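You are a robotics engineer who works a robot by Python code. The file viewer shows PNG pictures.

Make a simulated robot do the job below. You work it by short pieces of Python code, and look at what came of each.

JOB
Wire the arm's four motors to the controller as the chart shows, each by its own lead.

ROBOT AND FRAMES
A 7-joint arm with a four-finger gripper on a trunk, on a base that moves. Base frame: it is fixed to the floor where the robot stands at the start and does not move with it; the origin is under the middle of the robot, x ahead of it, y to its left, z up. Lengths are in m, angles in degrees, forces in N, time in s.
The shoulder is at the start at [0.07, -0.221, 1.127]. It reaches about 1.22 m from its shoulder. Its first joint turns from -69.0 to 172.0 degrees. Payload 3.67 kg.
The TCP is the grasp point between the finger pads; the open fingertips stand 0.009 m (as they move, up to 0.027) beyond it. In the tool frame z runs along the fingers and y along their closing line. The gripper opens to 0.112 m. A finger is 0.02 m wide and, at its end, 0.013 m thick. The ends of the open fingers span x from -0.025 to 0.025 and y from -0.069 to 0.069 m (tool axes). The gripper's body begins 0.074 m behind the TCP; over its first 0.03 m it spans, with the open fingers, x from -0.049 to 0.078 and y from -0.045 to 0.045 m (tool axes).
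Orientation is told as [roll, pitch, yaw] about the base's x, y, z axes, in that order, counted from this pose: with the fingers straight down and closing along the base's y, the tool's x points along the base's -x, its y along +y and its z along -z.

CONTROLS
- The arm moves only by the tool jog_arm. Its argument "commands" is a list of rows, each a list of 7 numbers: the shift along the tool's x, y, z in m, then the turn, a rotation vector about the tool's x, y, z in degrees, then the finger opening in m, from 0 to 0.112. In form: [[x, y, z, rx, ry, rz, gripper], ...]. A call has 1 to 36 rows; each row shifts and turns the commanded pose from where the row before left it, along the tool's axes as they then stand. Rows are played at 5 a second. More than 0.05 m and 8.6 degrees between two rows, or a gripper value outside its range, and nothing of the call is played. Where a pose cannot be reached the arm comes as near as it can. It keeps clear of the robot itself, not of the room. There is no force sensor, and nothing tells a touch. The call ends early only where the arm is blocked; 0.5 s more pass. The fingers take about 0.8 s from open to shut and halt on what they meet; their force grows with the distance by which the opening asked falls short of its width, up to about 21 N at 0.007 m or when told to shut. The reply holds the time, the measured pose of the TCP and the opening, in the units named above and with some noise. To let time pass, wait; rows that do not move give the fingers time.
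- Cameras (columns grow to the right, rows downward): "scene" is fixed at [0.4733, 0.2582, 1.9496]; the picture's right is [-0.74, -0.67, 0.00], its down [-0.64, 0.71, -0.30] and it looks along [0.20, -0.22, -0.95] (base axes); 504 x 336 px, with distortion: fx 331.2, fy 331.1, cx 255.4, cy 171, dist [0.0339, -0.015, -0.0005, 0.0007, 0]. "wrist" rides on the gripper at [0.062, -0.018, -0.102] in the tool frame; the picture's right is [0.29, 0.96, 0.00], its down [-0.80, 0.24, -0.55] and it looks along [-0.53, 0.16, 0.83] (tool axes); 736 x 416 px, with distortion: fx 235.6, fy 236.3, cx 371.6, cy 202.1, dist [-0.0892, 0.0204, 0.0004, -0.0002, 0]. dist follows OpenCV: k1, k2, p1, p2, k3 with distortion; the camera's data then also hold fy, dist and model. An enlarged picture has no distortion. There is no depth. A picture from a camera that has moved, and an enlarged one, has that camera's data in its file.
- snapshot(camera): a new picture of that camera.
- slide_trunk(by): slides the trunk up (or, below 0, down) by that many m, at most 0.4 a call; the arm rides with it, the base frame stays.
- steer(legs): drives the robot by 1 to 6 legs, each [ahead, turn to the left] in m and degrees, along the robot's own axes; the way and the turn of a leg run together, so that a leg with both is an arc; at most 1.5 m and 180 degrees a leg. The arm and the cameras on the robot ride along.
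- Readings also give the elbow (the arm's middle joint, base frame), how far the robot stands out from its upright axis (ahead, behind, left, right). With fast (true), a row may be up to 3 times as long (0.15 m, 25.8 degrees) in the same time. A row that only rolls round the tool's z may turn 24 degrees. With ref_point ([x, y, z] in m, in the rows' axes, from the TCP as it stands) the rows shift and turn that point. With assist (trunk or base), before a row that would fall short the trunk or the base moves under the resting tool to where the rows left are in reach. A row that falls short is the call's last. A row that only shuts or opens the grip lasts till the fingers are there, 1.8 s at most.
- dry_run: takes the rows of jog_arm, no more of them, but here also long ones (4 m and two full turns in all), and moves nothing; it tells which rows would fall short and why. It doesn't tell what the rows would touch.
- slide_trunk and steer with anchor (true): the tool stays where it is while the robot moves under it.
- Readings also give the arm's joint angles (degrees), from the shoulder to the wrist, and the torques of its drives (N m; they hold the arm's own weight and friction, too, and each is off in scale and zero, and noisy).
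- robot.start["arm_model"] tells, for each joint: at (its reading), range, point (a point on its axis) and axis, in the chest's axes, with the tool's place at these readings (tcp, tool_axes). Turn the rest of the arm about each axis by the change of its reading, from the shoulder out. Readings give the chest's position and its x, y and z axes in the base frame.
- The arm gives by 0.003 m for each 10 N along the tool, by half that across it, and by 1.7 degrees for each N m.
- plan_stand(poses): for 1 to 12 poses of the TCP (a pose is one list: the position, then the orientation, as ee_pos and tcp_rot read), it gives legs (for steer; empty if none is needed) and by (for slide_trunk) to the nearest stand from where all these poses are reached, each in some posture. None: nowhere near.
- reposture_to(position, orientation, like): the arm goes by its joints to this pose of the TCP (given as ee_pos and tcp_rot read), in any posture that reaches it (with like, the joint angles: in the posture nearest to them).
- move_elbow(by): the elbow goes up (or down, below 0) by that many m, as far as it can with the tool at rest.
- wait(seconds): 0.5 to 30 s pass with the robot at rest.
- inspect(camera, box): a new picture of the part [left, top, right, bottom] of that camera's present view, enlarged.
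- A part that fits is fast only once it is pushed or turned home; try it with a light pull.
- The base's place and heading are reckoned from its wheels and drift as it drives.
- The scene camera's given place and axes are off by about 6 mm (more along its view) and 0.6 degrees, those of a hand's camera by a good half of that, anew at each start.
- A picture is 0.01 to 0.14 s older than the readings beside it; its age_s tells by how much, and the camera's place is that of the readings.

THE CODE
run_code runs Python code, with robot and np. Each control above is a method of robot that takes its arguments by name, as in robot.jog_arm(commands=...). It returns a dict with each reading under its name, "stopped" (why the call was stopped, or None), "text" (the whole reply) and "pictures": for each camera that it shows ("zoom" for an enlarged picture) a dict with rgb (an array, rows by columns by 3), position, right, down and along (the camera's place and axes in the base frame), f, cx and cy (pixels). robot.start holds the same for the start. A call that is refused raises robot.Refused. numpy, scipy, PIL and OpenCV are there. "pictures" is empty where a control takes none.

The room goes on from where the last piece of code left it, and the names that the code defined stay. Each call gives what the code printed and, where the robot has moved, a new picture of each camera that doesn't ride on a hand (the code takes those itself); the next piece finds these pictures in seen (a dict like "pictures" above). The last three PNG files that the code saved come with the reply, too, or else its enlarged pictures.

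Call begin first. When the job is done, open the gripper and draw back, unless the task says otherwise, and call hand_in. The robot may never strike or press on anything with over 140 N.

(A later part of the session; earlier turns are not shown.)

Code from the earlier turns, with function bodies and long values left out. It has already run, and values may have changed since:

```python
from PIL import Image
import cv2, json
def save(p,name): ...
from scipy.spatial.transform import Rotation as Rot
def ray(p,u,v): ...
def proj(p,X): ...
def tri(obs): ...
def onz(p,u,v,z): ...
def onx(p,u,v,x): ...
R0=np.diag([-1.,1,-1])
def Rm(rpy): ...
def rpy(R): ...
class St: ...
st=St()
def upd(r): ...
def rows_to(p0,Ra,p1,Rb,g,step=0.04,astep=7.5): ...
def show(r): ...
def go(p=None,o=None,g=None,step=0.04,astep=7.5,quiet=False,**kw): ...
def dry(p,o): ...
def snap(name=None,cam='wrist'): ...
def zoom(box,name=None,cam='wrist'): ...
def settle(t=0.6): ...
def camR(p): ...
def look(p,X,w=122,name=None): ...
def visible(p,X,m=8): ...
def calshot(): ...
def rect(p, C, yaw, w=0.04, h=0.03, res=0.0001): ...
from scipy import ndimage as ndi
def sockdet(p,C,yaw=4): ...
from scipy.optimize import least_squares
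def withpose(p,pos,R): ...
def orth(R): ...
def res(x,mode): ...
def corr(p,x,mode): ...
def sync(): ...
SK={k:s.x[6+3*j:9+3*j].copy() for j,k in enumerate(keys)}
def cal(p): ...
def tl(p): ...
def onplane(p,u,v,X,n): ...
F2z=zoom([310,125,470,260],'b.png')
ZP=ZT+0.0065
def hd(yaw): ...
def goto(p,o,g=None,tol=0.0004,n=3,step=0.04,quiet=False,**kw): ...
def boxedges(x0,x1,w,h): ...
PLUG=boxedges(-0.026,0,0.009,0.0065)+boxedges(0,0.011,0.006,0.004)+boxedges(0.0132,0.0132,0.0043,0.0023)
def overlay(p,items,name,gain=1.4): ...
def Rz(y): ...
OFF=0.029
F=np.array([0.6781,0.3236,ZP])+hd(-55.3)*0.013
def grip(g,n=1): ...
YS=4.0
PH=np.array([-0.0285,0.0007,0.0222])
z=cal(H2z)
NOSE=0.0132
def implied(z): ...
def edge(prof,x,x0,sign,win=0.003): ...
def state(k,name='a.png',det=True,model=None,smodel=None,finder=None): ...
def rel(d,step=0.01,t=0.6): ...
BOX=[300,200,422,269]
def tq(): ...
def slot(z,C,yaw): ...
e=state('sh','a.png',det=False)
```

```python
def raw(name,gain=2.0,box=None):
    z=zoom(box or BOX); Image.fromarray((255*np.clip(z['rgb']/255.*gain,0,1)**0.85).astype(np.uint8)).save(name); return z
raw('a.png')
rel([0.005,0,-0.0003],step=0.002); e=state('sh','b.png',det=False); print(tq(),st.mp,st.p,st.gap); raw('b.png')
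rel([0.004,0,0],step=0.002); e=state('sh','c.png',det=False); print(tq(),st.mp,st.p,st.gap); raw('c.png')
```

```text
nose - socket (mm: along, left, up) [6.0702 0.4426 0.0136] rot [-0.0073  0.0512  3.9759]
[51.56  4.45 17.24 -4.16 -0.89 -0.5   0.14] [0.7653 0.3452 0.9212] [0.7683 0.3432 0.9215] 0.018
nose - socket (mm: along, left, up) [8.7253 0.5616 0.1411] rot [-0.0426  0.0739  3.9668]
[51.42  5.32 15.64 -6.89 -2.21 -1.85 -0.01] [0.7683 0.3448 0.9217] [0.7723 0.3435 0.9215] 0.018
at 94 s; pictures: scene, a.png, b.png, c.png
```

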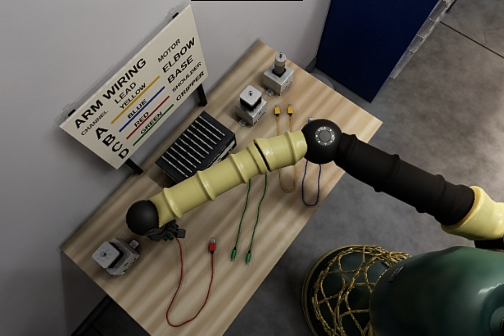

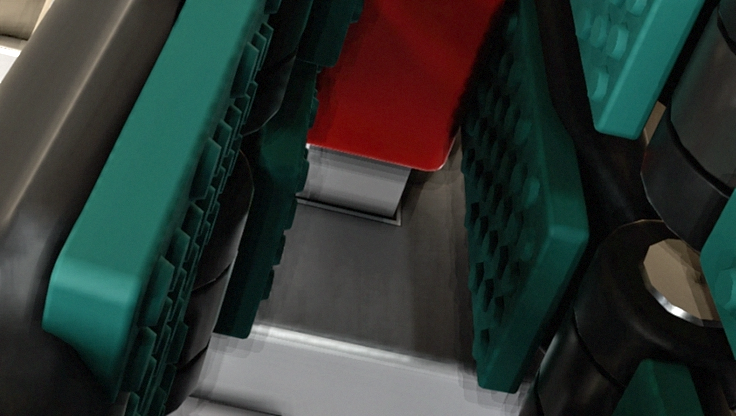

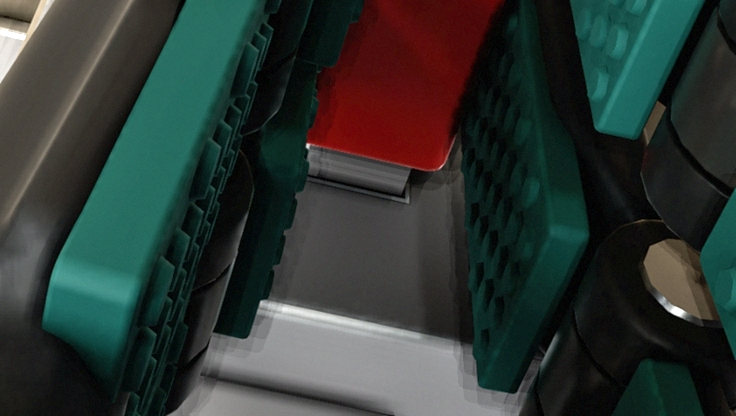

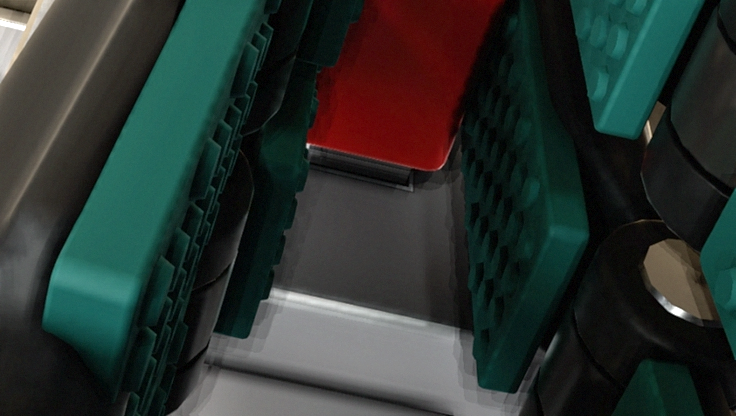

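```python
AM=robot.start['arm_model']
def fk(q):
    R=np.eye(3);t=np.zeros(3);ax=[];pt=[]
    for a0,P,A,qi in zip(AM['at'],AM['point'],AM['axis'],q):
        P=np.array(P);A=np.array(A)/np.linalg.norm(A)
        ax.append(R@A);pt.append(R@P+t)
        Ri=Rot.from_rotvec(A*np.radians(qi-a0)).as_matrix()
        t=t+R@(P-Ri@P);R=R@Ri
    return np.array(ax),np.array(pt),R@np.array(AM['tcp'])+t,R@np.array(AM['tool_axes']).T
def force(t0):
    ax,pt,p,R=fk(st.last['joint angles']); X=p+R@(PH+[-0.005,0,0])
    J=np.cross(ax,X-pt); w=np.array([.25,.3,.4,.5,2,2,2])
    f=np.linalg.lstsq(J*w[:,None],(tq()-t0)*w,rcond=None)[0]
    return np.round(Rz(YS).T@np.array(st.last['chest axes']).T@f,1)
T0=np.array([49.2,2.45,16.8,-2.1,0.0,0.0,0.05]); print(force(T0))
rel([0.003,0,0],step=0.0015); e=state('sh','c.png',det=False); print(tq(),force(T0),st.mp,st.p,st.gap); raw('c.png')
```

```text
[11.7  3.3 -1.7]
nose - socket (mm: along, left, up) [12.4232  0.4221  0.4835] rot [-0.0963  0.1312  3.9254]
[51.92  5.11 17.38 -6.64 -1.74 -1.68 -0.02] [9.6 3.1 0.8] [0.7723 0.3449 0.922 ] [0.7753 0.3437 0.9215] 0.018
at 96 s; pictures: scene, c.png
```

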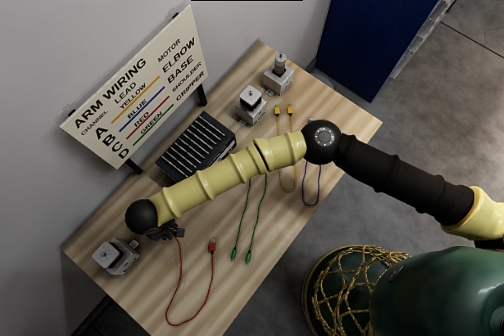

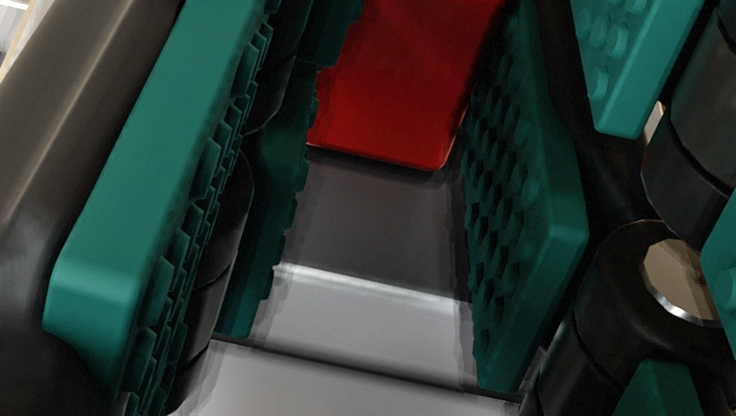

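```python
rel([0.002,0,0],step=0.001); e=state('sh','c.png',det=False); print(tq(),force(T0),st.mp,st.p,st.gap); raw('c.png')
```

```text
nose - socket (mm: along, left, up) [12.8115  0.3774  0.5194] rot [-0.1696  0.164   3.8332]
[52.09  6.82 14.63 -7.59 -3.04 -2.37 -0.06] [15.6  3.8 -2.8] [0.7727 0.345  0.9221] [0.7773 0.3438 0.9215] 0.018
at 97 s; pictures: scene, c.png
```

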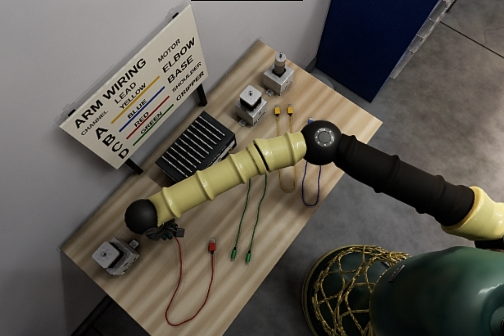

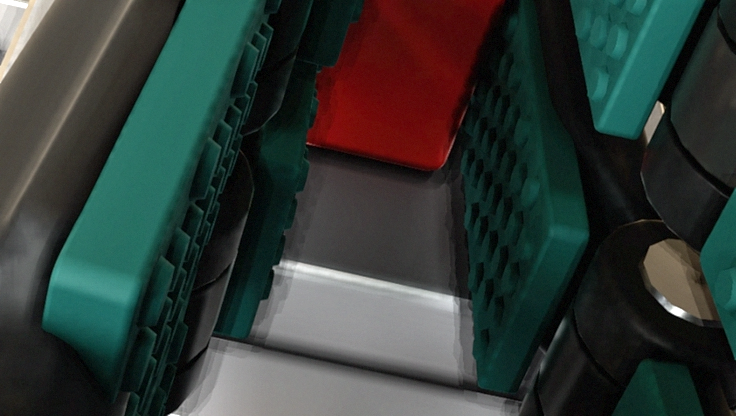

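```python
rel([-0.005,-0.0005,0],step=0.002); e=state('sh','c.png',det=False); print(force(T0),st.mp)
rel([-0.0015,0,0],step=0.002); e=state('sh','c.png',det=False); print(force(T0),st.mp); raw('a.png')
```

```text
nose - socket (mm: along, left, up) [12.9618  0.592   0.1609] rot [ 0.1051 -0.4305  4.0996]
[ 2.7 -0.4 -4. ] [0.7725 0.3447 0.9217]
nose - socket (mm: along, left, up) [12.8107  0.1036  0.3199] rot [ 0.1756 -0.5184  4.1856]
[-4.9 -3.7 -0.7] [0.7724 0.3445 0.9216]
at 99 s; pictures: scene, c.png, a.png
```

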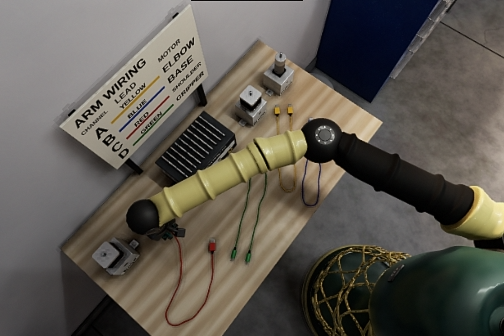

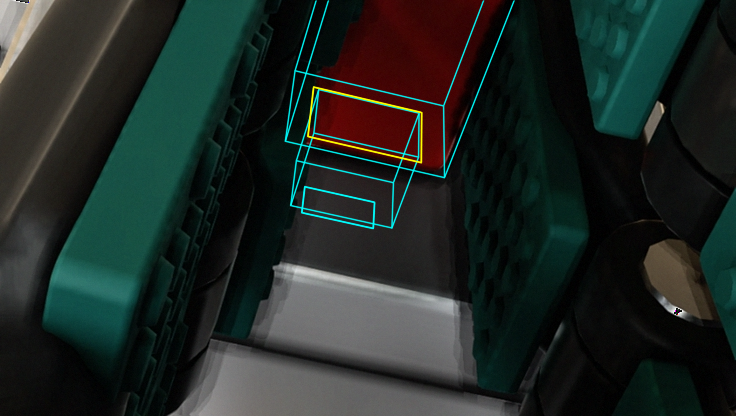

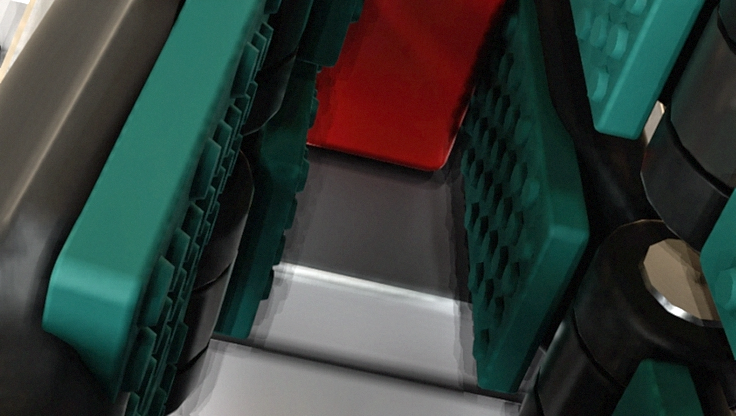

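```python
rel([0.0017,0.0003,0],step=0.002); print(force(T0))
def release():
    grip(0.03,2); settle(0.4)
    rel([-0.004,0,0.012],step=0.006,t=0.5); rel([-0.012,0,0.04],step=0.015,t=0.5)
release(); p=snap('a.png'); look(cal(p),SK['sh'],name='b.png')
F=np.array([0.6462,0.2854,ZP])+hd(-54.3)*0.0005; YP=-54.3
go(np.r_[(F-hd(YP)*OFF)[:2],0.96],[0,0,YP],g=0.033,step=0.03)
go(np.r_[(F-hd(YP)*OFF)[:2],0.91],step=0.02); settle()
p=snap(); z=cal(look(cal(p),F-hd(YP)*0.008)); overlay(z,[(PLUG,F,Rz(YP),(0,255,255))],'c.png')
```

```text
[ 1.6 -2.  -1.8]
Traceback (most recent call last):
  File "code34", line 6, in <module>
    release(); p=snap('a.png'); look(cal(p),SK['sh'],name='b.png')
    ~~~~~~~^^
  File "code34", line 4, in release
    grip(0.03,2); settle(0.4)
                  ~~~~~~^^^^^
  File "code6", line 3, in settle
    r=robot.wait(seconds=t); upd(r); return r
Refused: 0.4 is not a number from 0.5 to 30
at 101 s; pictures: scene
```

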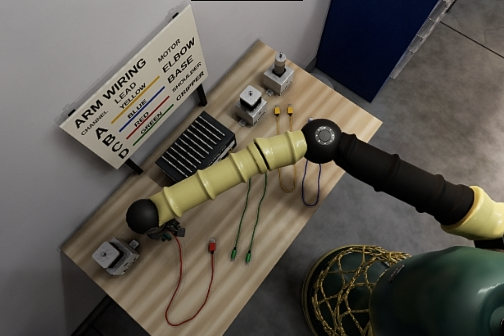

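```python
def release():
    grip(0.03,2); settle(0.5)
    rel([-0.004,0,0.012],step=0.006,t=0.5); rel([-0.012,0,0.04],step=0.015,t=0.5)
release(); p=snap('a.png'); look(cal(p),SK['sh'],name='b.png')
F=np.array([0.6462,0.2854,ZP])+hd(-54.3)*0.0005; YP=-54.3
go(np.r_[(F-hd(YP)*OFF)[:2],0.96],[0,0,YP],g=0.033,step=0.03)
go(np.r_[(F-hd(YP)*OFF)[:2],0.91],step=0.02); settle()
p=snap(); z=cal(look(cal(p),F-hd(YP)*0.008)); overlay(z,[(PLUG,F,Rz(YP),(0,255,255))],'c.png')
```

```text
t 107.0 pos [0.6286, 0.3101, 0.9585] rot [0.2, -0.5, -54.2] gap 0.0332 stop None q [99.7, -1.9, 84.7, 87.7, 99.5, 85.0, -36.9]
t 108.1 pos [0.6312, 0.3086, 0.9117] rot [0.0, -0.3, -54.1] gap 0.0332 stop None q [97.1, -2.0, 82.7, 87.9, 97.1, 83.0, -36.9]
at 109 s; pictures: scene, a.png, b.png, c.png
```

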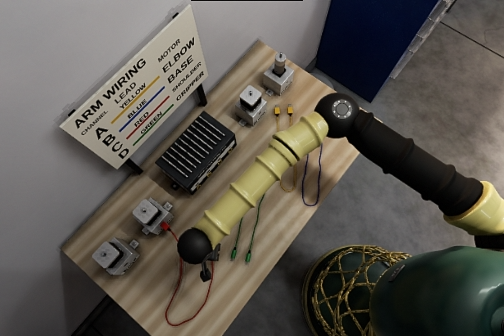

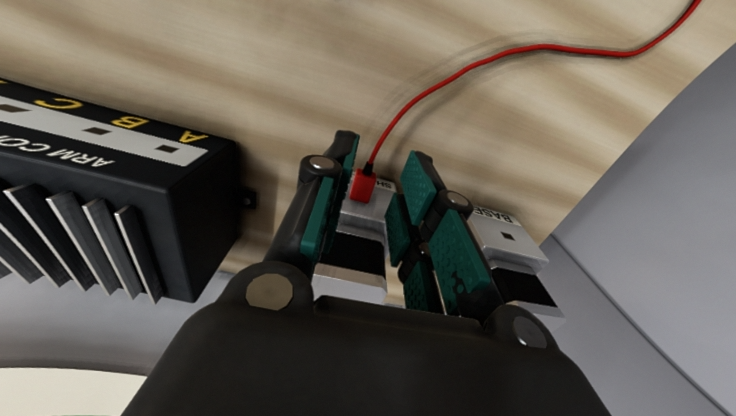

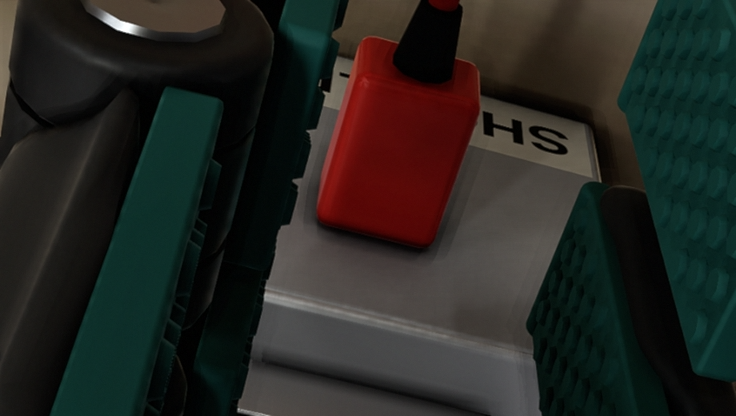

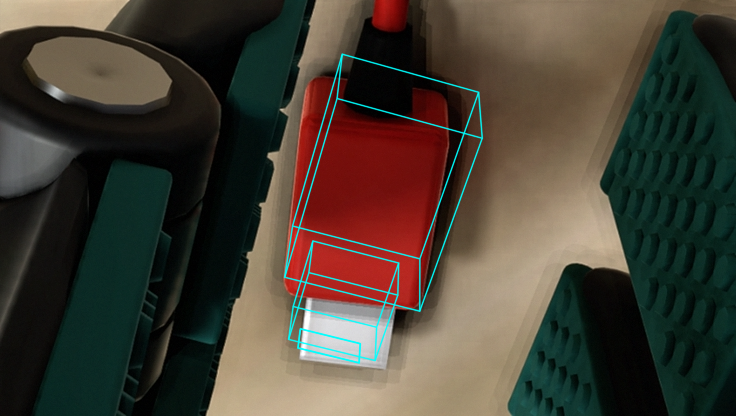

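```python
from scipy.optimize import minimize
def rbox(L=0.026,W=0.018,H=0.013,r=0.0012):
    ds=[np.array([a,b,c],float) for a in(0,1) for b in(0,1) for c in(0,1) if a+b+c]
    P=[]
    for sx in(-1,1):
        for sy in(-1,1):
            for sz in(-1,1):
                s=np.array([sx,sy,sz]); c=s*(np.array([L,W,H])/2-r)-[L/2,0,0]
                P+=[c+s*d/np.linalg.norm(d)*r for d in ds]
    return np.array(P)
BODY=rbox()
def cmask(rgb,col):
    hsv=cv2.cvtColor(cv2.GaussianBlur(rgb,(3,3),0),cv2.COLOR_RGB2HSV).astype(int); h,s,v=hsv[...,0],hsv[...,1],hsv[...,2]
    if col=='red': m=((h<8)|(h>172))&(s>150)&(v>22)
    if col=='yellow': m=(h>14)&(h<30)&(s>185)&(v>35)
    if col=='blue': m=(h>100)&(h<125)&(s>130)&(v>22)
    if col=='green': m=(h>50)&(h<76)&(s>110)&(v>18)
    return m
def bodymask(z,col,X):
    m=cmask(z['rgb'],col).astype(np.uint8); m=cv2.morphologyEx(m,cv2.MORPH_CLOSE,np.ones((3,3)))
    lab,n=ndi.label(m); uv=proj(z,X)[0]; best=None
    for i in range(1,n+1):
        mm=lab==i
        if mm.sum()<800 or ndi.distance_transform_edt(mm).max()<0.004*z['f']/np.linalg.norm(X-z['position']): continue
        c=ndi.center_of_mass(mm); d=np.hypot(c[1]-uv[0],c[0]-uv[1])
        if best is None or d<best[0]: best=(d,mm)
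    return ndi.binary_fill_holes(best[1])
def sdist(poly,pts):
    e=np.roll(poly,-1,0)-poly; L=np.linalg.norm(e,axis=1); k=L>1e-6; n=np.stack([e[k,1],-e[k,0]],1)/L[k,None]
    if ((poly.mean(0)-poly[k])*n).sum(1).mean()>0: n=-n
    return (((pts[:,None]-poly[k][None])*n[None]).sum(2)).max(1)
def hull(uv): return uv[cv2.convexHull(uv.astype(np.float32),returnPoints=False)[:,0]]
def contour(m):
    c=max(cv2.findContours(m.astype(np.uint8),cv2.RETR_EXTERNAL,cv2.CHAIN_APPROX_NONE)[0],key=len)[:,0].astype(float); return c
def fitplug(z,col,F,yaw,body=None,zc=None):
    body=BODY if body is None else body; zc=ZP if zc is None else zc
    c=contour(bodymask(z,col,F-hd(yaw)*0.013))
    def f(x):
        O=np.array([x[0]/1000,x[1]/1000,zc]); return sdist(hull(proj(z,O+body@Rz(x[2]).T)),c)+0.5
    best=None
    for dy in(0,-15,15):
        x=np.r_[F[:2]*1000,yaw+dy]
        cc=onz(z,*c.mean(0),zc); x[:2]=(cc+hd(x[2])*0.013)[:2]*1000
        s=least_squares(f,x,loss='soft_l1',f_scale=2,diff_step=None); s=least_squares(f,s.x,loss='cauchy',f_scale=1.5)
        if best is None or s.cost<best.cost: best=s
    s=best; print('fit',np.round(s.x,2),'med px',np.round(np.median(np.abs(s.fun)),2))
    return np.array([s.x[0]/1000,s.x[1]/1000,zc]),s.x[2]
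F,YP=fitplug(z,'red',F,YP); overlay(z,[(PLUG,F,Rz(YP),(0,255,255))],'a.png')
def hover(F,YP,zz,col,name,**kw):
    go(np.r_[(F-hd(YP)*OFF)[:2],zz],[0,0,YP],step=0.02,quiet=True); settle()
    p=snap(); z=cal(look(cal(p),F-hd(YP)*0.008)); F,YP=fitplug(z,col,F,YP,**kw)
    pw,Rw=implied(z); print('plug in tool',Rw.T@(F-pw),'yaw off',YP-rpy(Rw)[2],'rot',rpy(Rw))
    overlay(z,[(PLUG,F,Rz(YP),(0,255,255))],name); return F,YP,pw,Rw
F,YP,pw,Rw=hover(F,YP,0.90,'red','b.png')
```

```text
fit [647.83 283.75 -45.85] med px 0.77
fit [648.27 283.83 -45.7 ] med px 0.93
plug in tool [-0.0284 -0.0003  0.045 ] yaw off 0.026105641490282494 rot [  0.1109  -0.308  -45.7214]
at 110 s; pictures: scene, a.png, b.png
```

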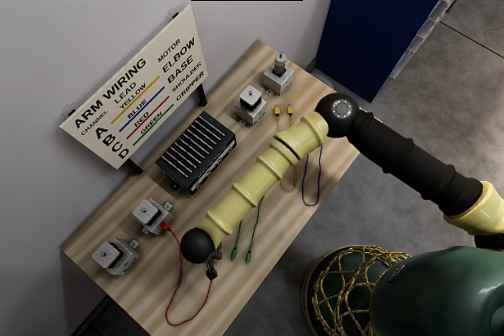

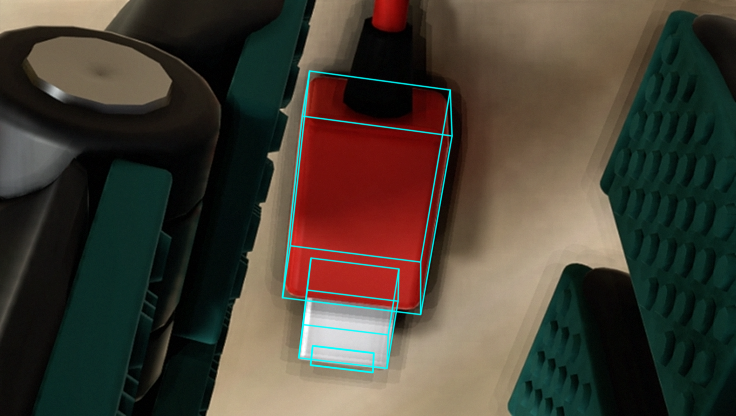

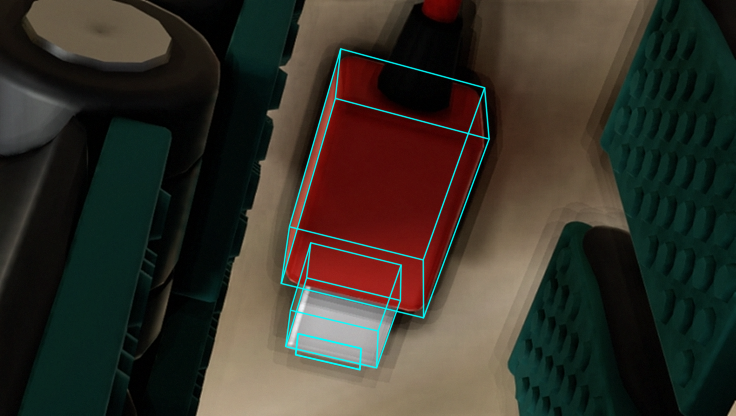

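```python
t=tl(F2z)
def kn(x): return np.r_[proj(t,[x[0],0.0007-x[1],x[2]])[0]-(207,128),proj(t,[x[0],0.0007+x[1],x[2]])[0]-(533,217)]
s=least_squares(kn,[0.027,0.02,-0.02]); print('knuckle cap',s.x,s.fun)
WANT=np.array([-0.0295,0.0007,0.0225])
def descend(F,YP,pw,Rw,col,name,want=None,**kw):
    want=WANT if want is None else want
    go(st.p+(F-Rw@want-pw),[0,0,YP],step=0.007,quiet=True); settle()
    p=snap(); z=cal(look(cal(p),F-hd(YP)*0.008)); F,YP=fitplug(z,col,F,YP,**kw)
    pw,Rw=implied(z); print('plug in tool',Rw.T@(F-pw),'yaw off',YP-rpy(Rw)[2],'rot',rpy(Rw),st.mp)
    overlay(z,[(PLUG,F,Rz(YP),(0,255,255))],name,2); return F,YP,pw,Rw
F,YP,pw,Rw=descend(F,YP,pw,Rw,'red','a.png')
def take(F,pw,Rw,w=0.018):
    global PH
    PH=Rw.T@(F-pw); PH[1]=0.0007
    grip(w+0.006); grip(0.0,2); settle(0.5); print('gap',st.gap)
    go(st.p+[0,0,0.045],step=0.015,quiet=True); settle(0.5); print('gap',st.gap,'PH',PH)
take(F,pw,Rw)
def inhand(name,box=[300,185,422,254],model=None):
    z=tl(zoom(box)); overlay(z,[(model or PLUG,PH,R0,(0,255,255))],name,2); return z
zh=inhand('b.png')
```

```text
knuckle cap [ 0.0275  0.0226 -0.0211] [-0.2534  0.9508  0.2737 -1.0271]
fit [648.61 283.15 -46.13] med px 0.93
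plug in tool [-0.0305  0.0006  0.0229] yaw off -0.3663411138638608 rot [  0.0967  -0.2954 -45.7624] [0.628  0.3047 0.8783]
gap 0.0178
gap 0.0178 PH [-0.0305  0.0007  0.0229]
at 115 s; pictures: scene, a.png, b.png
```

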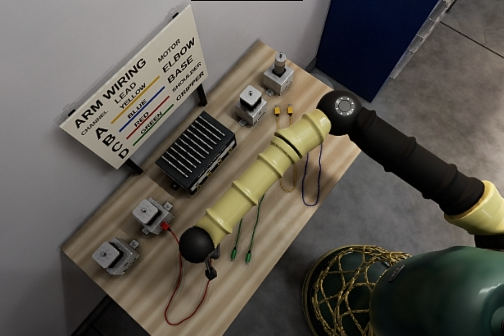

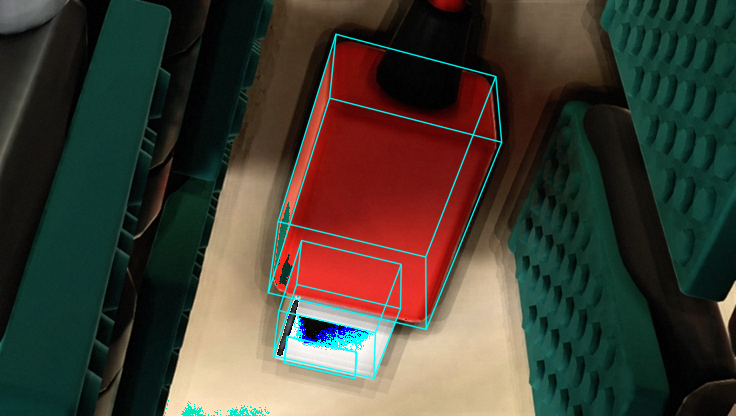

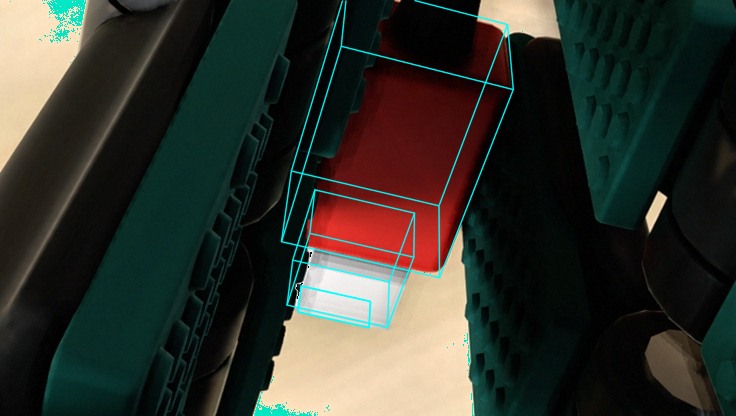

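```python
_ov=overlay
def overlay(p,items,name,gain=1.4): _ov(p,items,name,float(gain))
def pre(k,back=0.03):
    return SK[k]-hd(YS)*(NOSE+back)-Rm([0,0,YS])@PH
go(pre('C',0.06)+[0,0,0.01],[0,0,YS],step=0.02,astep=6)
go(pre('C',0.025),step=0.015); settle(0.7)
snap('a.png')
e=state('C','b.png')
rel(np.array([-0.011,0,0])-e); e=state('C','c.png')
```

```text
t 118.1 pos [0.7176, 0.0602, 0.9305] rot [-0.1, -0.4, 4.1] gap 0.0178 stop None q [97.6, 23.3, 83.7, 99.2, 95.9, 85.7, -108.9]
t 119.2 pos [0.753, 0.0638, 0.9219] rot [-0.2, -0.4, 4.1] gap 0.0178 stop None q [96.9, 21.4, 83.1, 93.6, 95.7, 85.3, -112.5]
socket seen off by [ 0.     -0.4504  0.2559] (9.02, 13.7, 13.2, 13.0, array([290.1548, 338.0383]))
nose - socket (mm: along, left, up) [-22.98     0.0348   0.9688] rot [-0.2157 -0.4535  4.0655]
socket seen off by [-0.     -0.6462 -0.6472] (9.08, 11.9, 11.5, 12.1, array([315.7468, 273.7896]))
nose - socket (mm: along, left, up) [-11.3861  -0.4341   1.4147] rot [-0.1899 -0.4506  4.06  ]
at 121 s; pictures: scene, a.png, b.png, c.png
```

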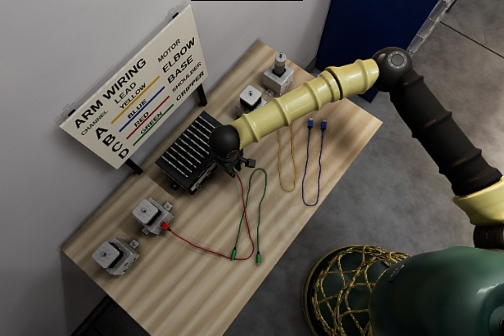

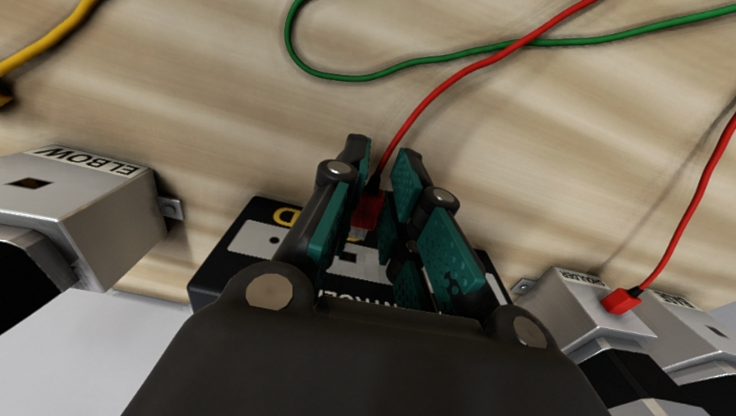

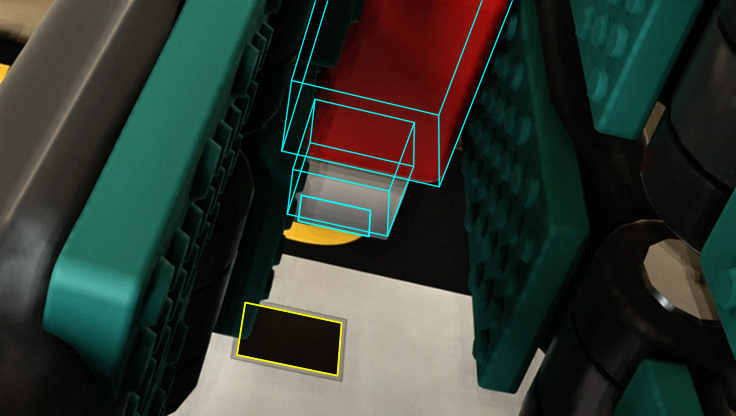

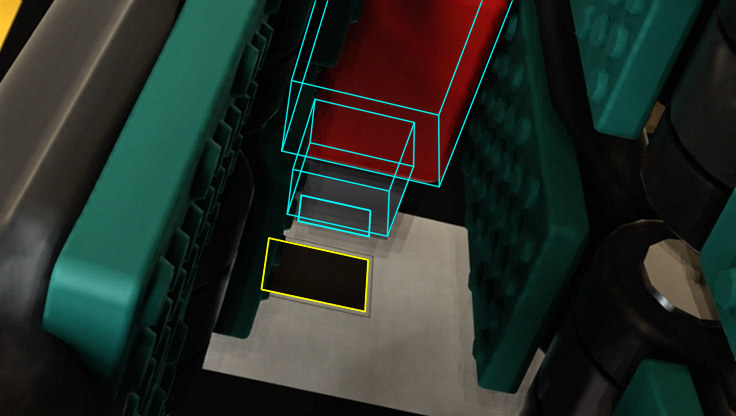

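```python
def approach(k,e,name='a.png',**kw):
    global T0
    ts=[tq()]
    for i in range(4):
        rel(np.array([-0.003,0,0])-e*np.array([1,.7,.7]),step=0.003); e=state(k,name,**kw); ts.append(tq())
        if np.abs(e[1:]).max()<0.0008: break
    T0=np.mean(ts[-2:],0); return e
def push(k,e,depth=0.0128,fmax=15,name='b.png',**kw):
    d=np.array([0.004-e[0],-e[1]*.5,-e[2]*.5])
    for i in range(12):
        rel(d,step=0.002); e=state(k,name,det=False,**kw); f=force(T0); print('   force',f,'gap',st.gap)
        if e[0]<0.003 and f[0]>9: print('BLOCKED AT MOUTH'); return False
        if f[0]>fmax and e[0]>depth-0.0016: print('HOME'); return True
        if np.linalg.norm(f)>24: print('HIGH LOAD'); return False
        d=np.array([0.003 if e[0]<depth-0.002 else 0.0015,-f[1]*0.00012,-f[2]*0.00008])
    return False
e=approach('C',e); ok=push('C',e); raw('c.png')
```

```text
socket seen off by [ 0.     -0.0178  1.0756] (6.77, 8.0, 7.5, 13.4, array([323.2956, 239.7353]))
nose - socket (mm: along, left, up) [-1.6478  0.7543 -2.7715] rot [-0.2034 -0.4511  4.0496]
socket seen off by [-0.      0.4635 -0.2264] (5.81, 9.5, 9.5, 4.9, array([328.8234, 234.6721]))
nose - socket (mm: along, left, up) [-3.5061 -0.1842  0.2991] rot [-0.199  -0.4442  4.0638]
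nose - socket (mm: along, left, up) [2.6718 1.4204 0.5011] rot [-0.1934 -0.4047  4.0872]
   force [ 1.3 -0.1  1.1] gap 0.0178
nose - socket (mm: along, left, up) [ 5.4965 -0.2427 -0.8142] rot [-0.1924 -0.3856  4.0974]
   force [ 3.6 -0.5  0.1] gap 0.0178
nose - socket (mm: along, left, up) [ 7.3047 -0.3036 -0.7839] rot [-0.2059 -0.3504  3.9969]
   force [4.9 0.1 0.3] gap 0.0178
nose - socket (mm: along, left, up) [ 9.2716 -0.4524 -1.0754] rot [-0.2649 -0.109   3.8658]
   force [9.2 0.5 0.5] gap 0.0178
nose - socket (mm: along, left, up) [11.8688  0.8586 -0.8044] rot [ 0.08   -0.1384  3.9671]
   force [ 9.7  0.8 -1. ] gap 0.0178
nose - socket (mm: along, left, up) [14.4009  0.8269 -0.7554] rot [ 0.0875 -0.0526  4.0427]
   force [10.1 -0.3 -0.1] gap 0.0178
nose - socket (mm: along, left, up) [14.3519  0.5803 -0.7665] rot [0.0757 0.0489 4.0272]
   force [15.1 -0.2  0. ] gap 0.0178
HOME
at 133 s; pictures: scene, a.png, b.png, c.png
```

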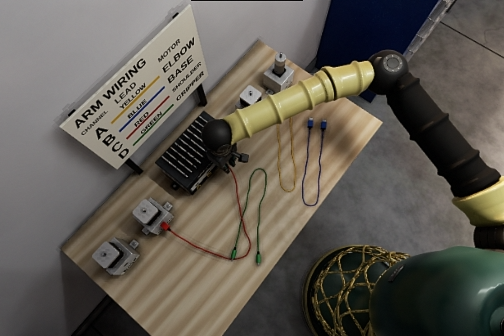

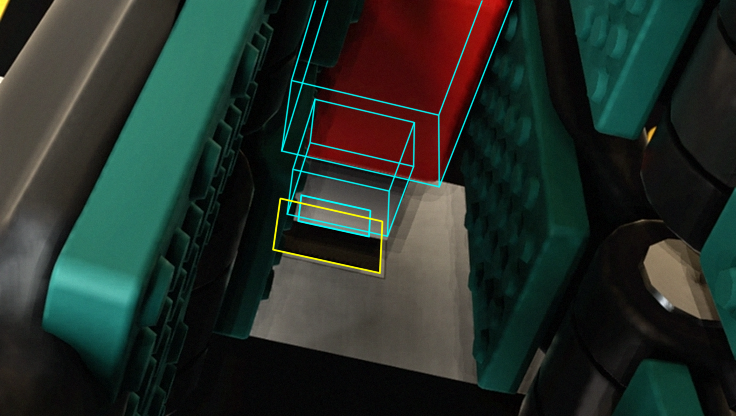

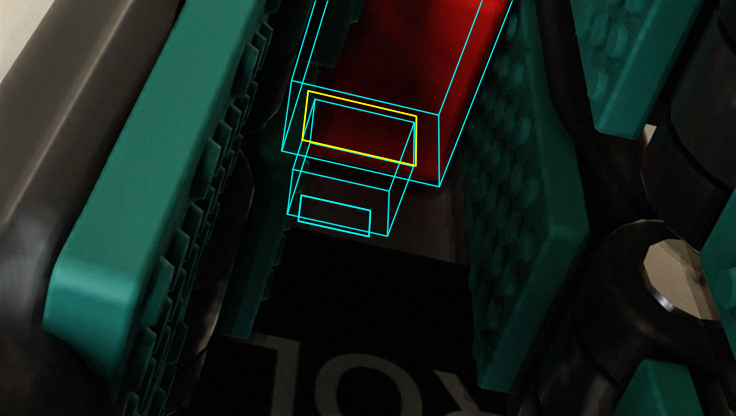

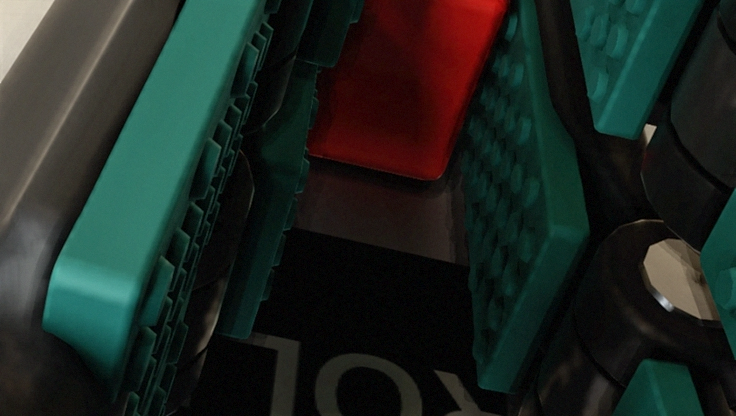

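```python
def tug(k,**kw):
    f=force(T0); e0=st.e.copy()
    rel([-f[0]/3200,0,0],step=0.002); f=force(T0); print('unloaded',f)
    for i in range(3):
        rel([-(max(f[0],-2)+4)/3800,0,0],step=0.002); f=force(T0); e=state(k,'a.png',det=False,**kw); print('   pull',f)
        if f[0]<-2.5 or e[0]<e0[0]-0.002: break
    held=f[0]<-2.5 and e[0]>e0[0]-0.002
    rel([(2.5-f[0])/3500,0,0],step=0.002); print('held',held,'rest',force(T0)); return held
if tug('C'):
    release(); p=snap('a.png'); look(cal(p),SK['C'],name='b.png')
```

```text
unloaded [-1.  -2.8  1.4]
nose - socket (mm: along, left, up) [14.5586  0.9127 -1.1511] rot [ 0.2028 -0.5334  4.196 ]
   pull [-5.7 -3.3  2.3]
held True rest [ 3.1 -1.9  0.7]
at 141 s; pictures: scene, a.png, b.png
```

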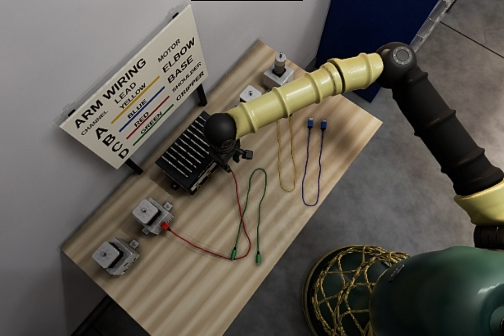

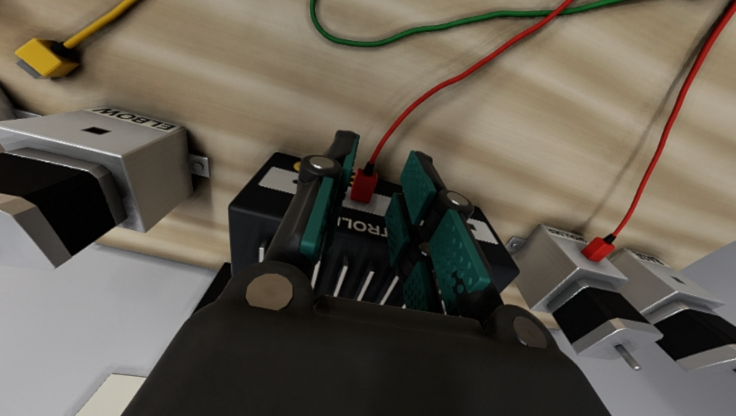

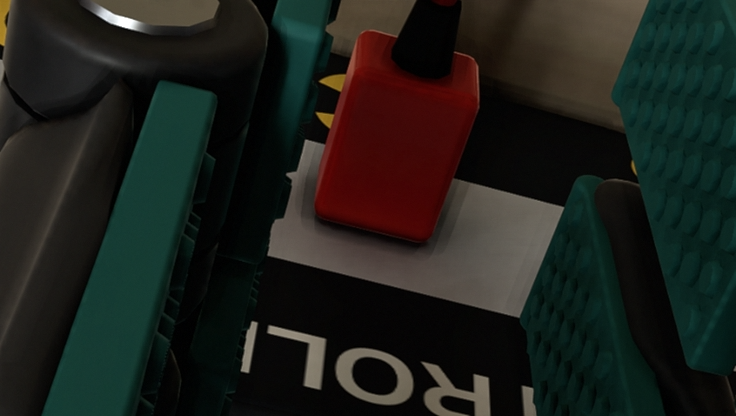

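```python
zoom([205,215,295,275],'a.png',cam='scene')
go([0.74,0.03,1.0],quiet=True)
go([0.745,-0.19,0.97],[0,0,-50],g=0.06,step=0.03); settle()
p=snap('b.png'); pc=cal(p)
Y={}
for n,X in[('y1',[0.7996,-0.2121,ZP]),('y2',[0.7651,-0.2441,ZP])]:
    X=np.array(X); z=cal(look(pc,X)); Y[n]=fitplug(z,'yellow',X+hd(-50)*0.013,-50)
z=cal(look(pc,np.array([0.79,-0.22,ZP]),w=220)); overlay(z,[(PLUG,Y[n][0],Rz(Y[n][1]),(0,255,255)) for n in Y],'c.png')
```

```text
t 143.6 pos [0.7459, -0.1877, 0.9679] rot [0.1, -0.1, -49.9] gap 0.0601 stop None q [101.3, 45.7, 81.7, 103.2, 97.6, 88.1, -73.3]
fit [ 815.74 -225.    -45.44] med px 0.96
fit [ 781.08 -258.64  -46.17] med px 0.64
at 144 s; pictures: scene, a.png, b.png, c.png
```

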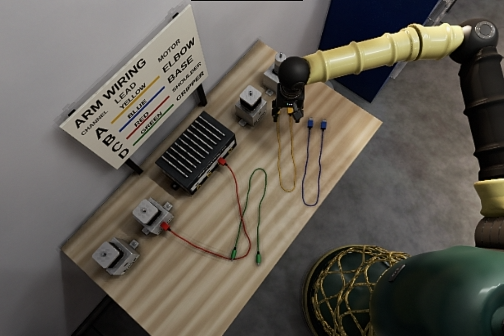

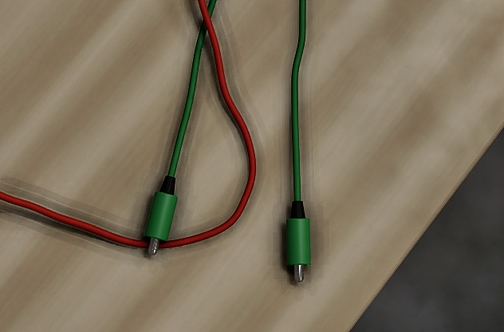

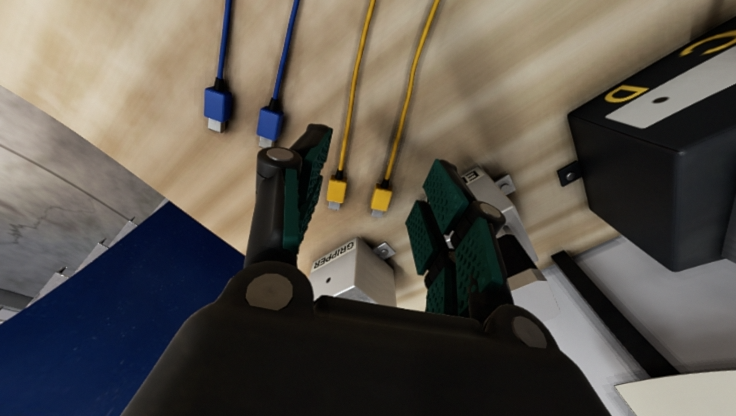

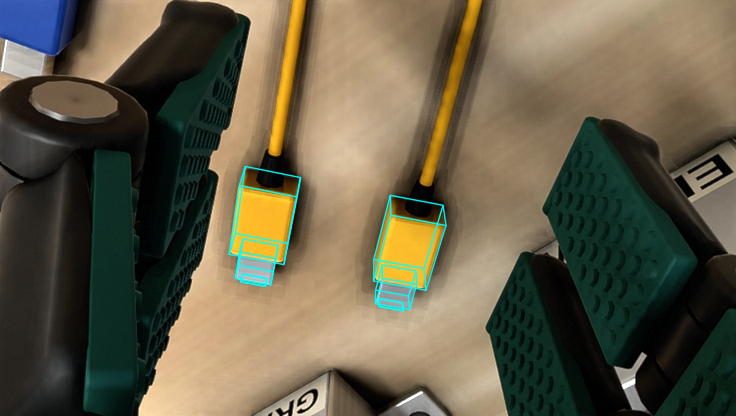

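```python
F,YP=Y['y1']; OFF=0.044
go(np.r_[(F-hd(YP)*OFF)[:2],0.97],[0,0,YP],g=0.028,quiet=True)
F,YP,pw,Rw=hover(F,YP,0.92,'yellow','b.png'); snap('a.png')
zoom([225,70,315,130],'c.png',cam='scene')
```

```text
fit [ 814.94 -226.17  -46.02] med px 2.35
plug in tool [-0.0421 -0.0028  0.0625] yaw off -0.6148058151113744 rot [  0.3512  -0.2173 -45.4019]
at 147 s; pictures: scene, b.png, a.png, c.png
```

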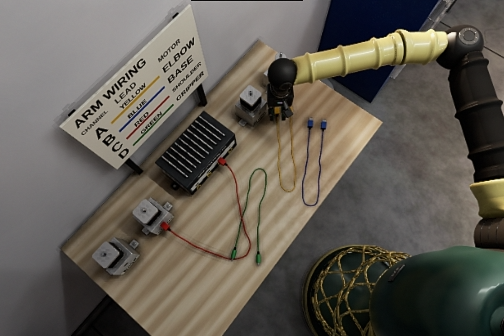

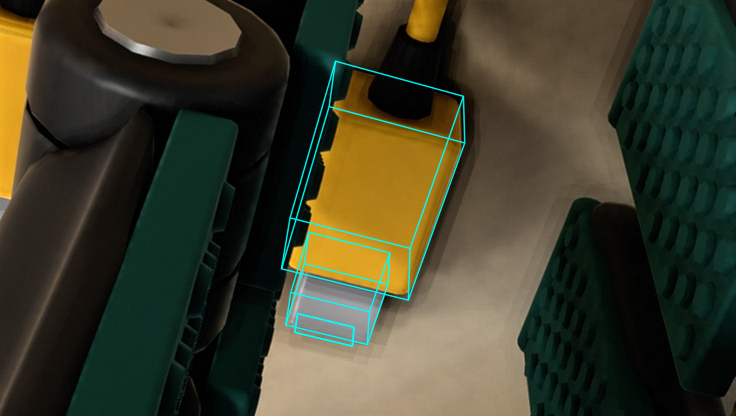

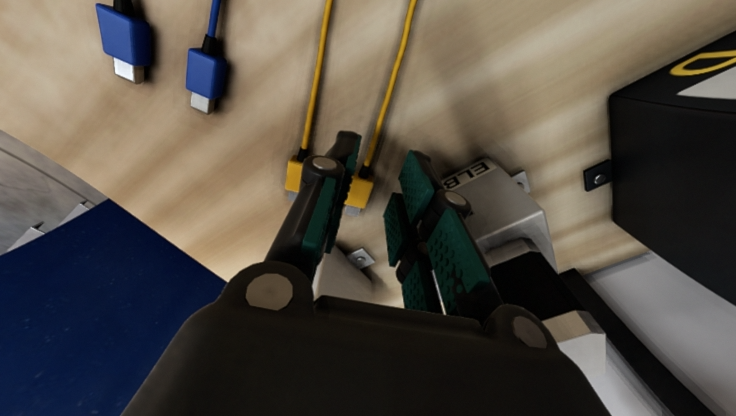

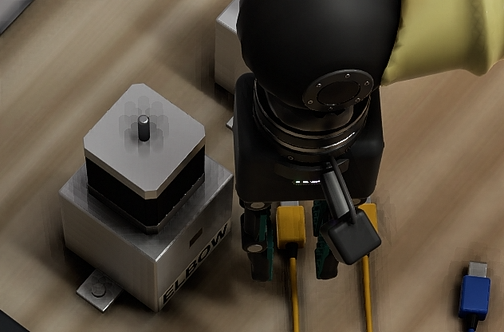

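```python
print(st.gap)
F,YP,pw,Rw=descend(F,YP,pw,Rw,'yellow','a.png',want=np.array([-0.043,0.0007,0.0225]))
grip(0.022); grip(0.0,2); settle(0.5); print('gap',st.gap)
p0=st.p.copy()
go(p0+[0,0,0.004],quiet=True)
go(p0-hd(YP)*0.03+[-0.005,0,0.012],step=0.008,quiet=True); settle(0.5); print(st.gap); snap('b.png')
```

```text
0.0283
fit [ 814.52 -225.77  -45.79] med px 0.84
plug in tool [-0.0426  0.0017  0.0231] yaw off 0.12682136788887277 rot [  0.2479  -0.2211 -45.9206] [ 0.7837 -0.1962  0.8787]
gap 0.0177
0.0177
at 154 s; pictures: scene, a.png, b.png
```

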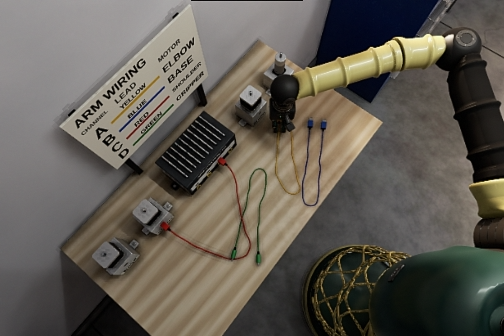

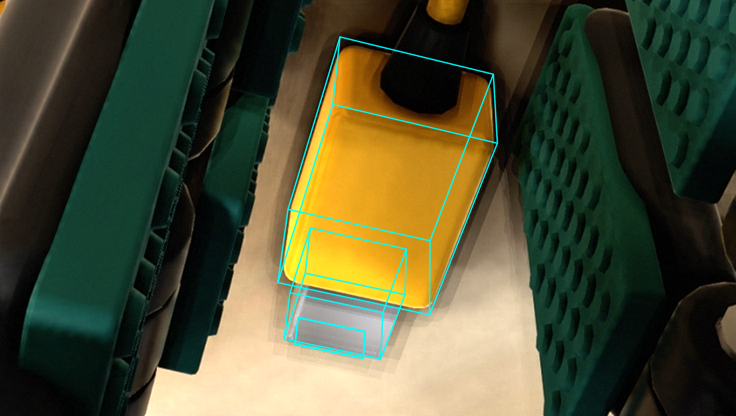

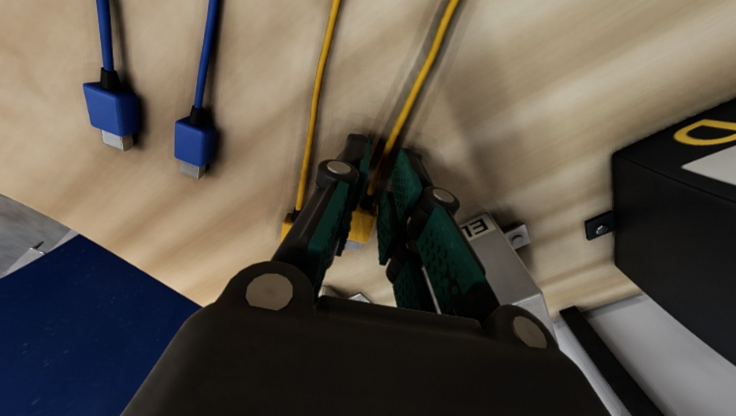

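```python
go(np.r_[st.p[:2],p0[2]],step=0.005,quiet=True); settle(0.5)
grip(0.031,2); settle(0.5)
go(st.p+[0,0,0.021],step=0.01,quiet=True); settle(0.5)
OFF=0.0295
p=snap(); z=cal(p); pw,Rw=implied(z); F=pw+Rw@np.array([-0.0426,0.0007,0.044]); F[2]=ZP
z=cal(look(cal(p),F-hd(YP)*0.008)); F,YP=fitplug(z,'yellow',F,YP); overlay(z,[(PLUG,F,Rz(YP),(0,255,255))],'a.png')
F,YP,pw,Rw=hover(F,YP,0.90,'yellow','b.png'); snap('c.png')
```

```text
fit [ 789.36 -205.39  -50.25] med px 1.31
fit [ 789.41 -205.53  -50.96] med px 1.89
plug in tool [-0.0274 -0.0013  0.0441] yaw off -0.7863460437651355 rot [  0.303   -0.2225 -50.1785]
at 159 s; pictures: scene, a.png, b.png, c.png
```

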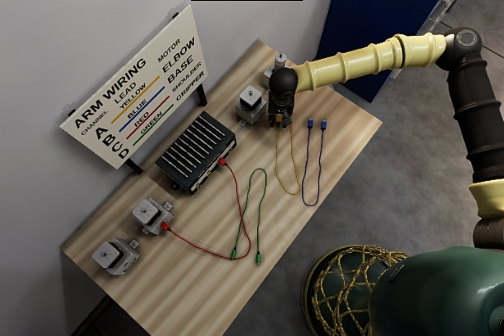

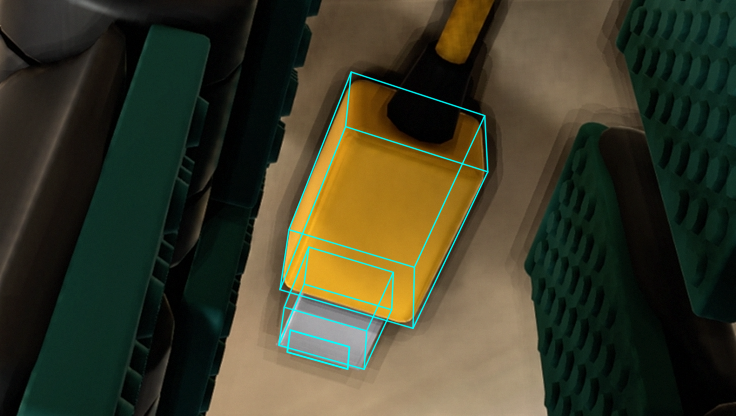

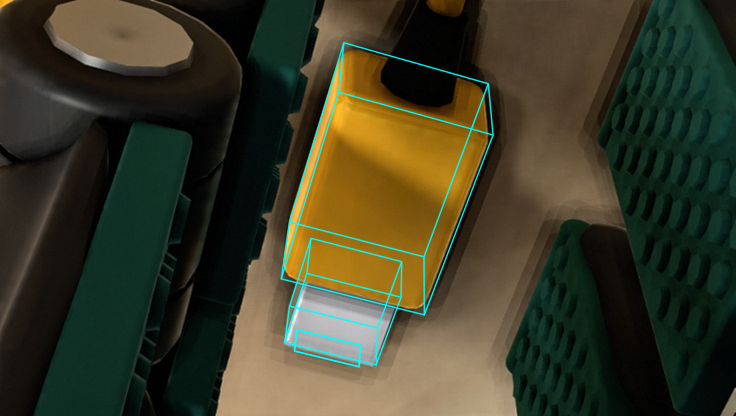

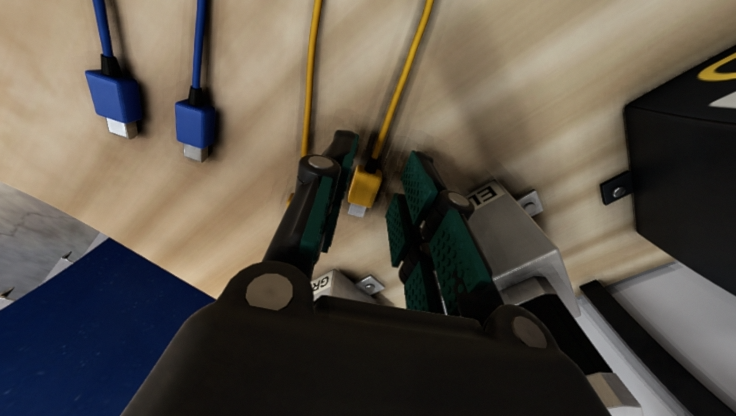

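```python
F,YP,pw,Rw=descend(F,YP,pw,Rw,'yellow','a.png')
take(F,pw,Rw); zh=inhand('a.png')
go([0.72,-0.12,0.96],[0,0,-20],step=0.02,astep=6,quiet=True)
go(pre('A',0.05)+[0,0,0.04],[0,0,YS],step=0.025,astep=6); settle(0.5); snap('b.png')
```

```text
fit [ 789.01 -204.59  -51.53] med px 0.73
plug in tool [-0.0304 -0.0002  0.0224] yaw off -0.7828852425912416 rot [  0.3063  -0.1393 -50.7465] [ 0.77   -0.1807  0.8782]
gap 0.0181
gap 0.0181 PH [-0.0304  0.0007  0.0224]
t 168.6 pos [0.7212, 0.1721, 0.9617] rot [0.2, -0.3, 4.1] gap 0.0181 stop None q [99.3, 11.4, 84.4, 89.7, 99.0, 86.1, -106.5]
at 169 s; pictures: scene, a.png, b.png
```

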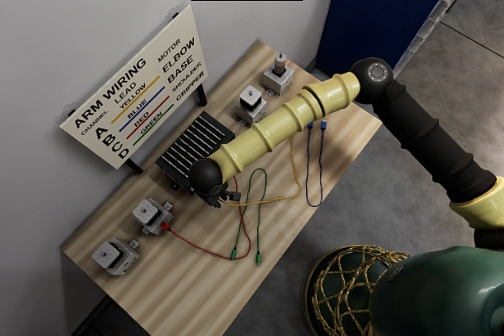

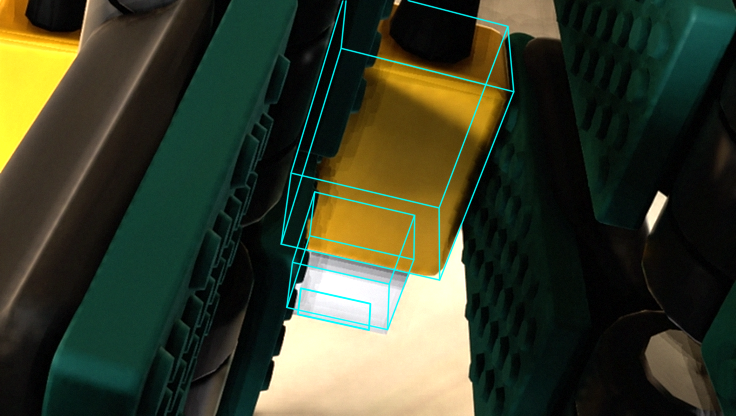

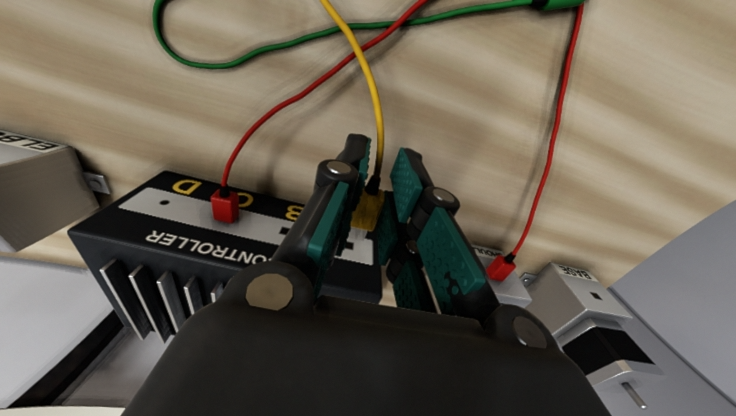

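```python
go(pre('A',0.025),step=0.015); settle(0.7)
e=state('A','a.png')
rel(np.array([-0.011,0,0])-e); e=state('A','b.png')
e=approach('A',e,'c.png')
```

```text
t 170.4 pos [0.7454, 0.1767, 0.9207] rot [0.2, -0.2, 4.1] gap 0.0181 stop None q [96.9, 10.0, 82.5, 85.9, 97.2, 84.1, -109.0]
socket seen off by [-0.     -0.474   0.2551] (8.98, 14.1, 15.9, 15.9, array([280.4642, 353.4952]))
nose - socket (mm: along, left, up) [-23.3696   0.9886  -1.0427] rot [ 0.1822 -0.234   4.0788]
socket seen off by [-0.      0.284  -0.2833] (8.99, 11.9, 12.5, 10.2, array([316.6885, 273.1333]))
nose - socket (mm: along, left, up) [-10.8079  -0.4406   1.4245] rot [ 0.1622 -0.2532  4.0497]
socket seen off by [0.     0.1115 0.869 ] (6.4, 9.8, 10.5, 12.0, array([327.7739, 242.4383]))
nose - socket (mm: along, left, up) [-2.8581 -0.0068 -1.3405] rot [ 0.1858 -0.2312  4.0428]
code25:8: RuntimeWarning: invalid value encountered in scalar divide
  w=np.clip(d[i-4:i+5],0,None); return float((x[i-4:i+5]*w).sum()/w.sum()),float(d[i])
socket seen off by [ 0.     -0.6012  0.3803] (nan, 6.9, 9.5, -0.2, array([328.0597, 229.4064]))
nose - socket (mm: along, left, up) [-2.4844  0.1621  0.4857] rot [ 0.2067 -0.2262  4.0753]
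at 175 s; pictures: scene, a.png, b.png, c.png
```

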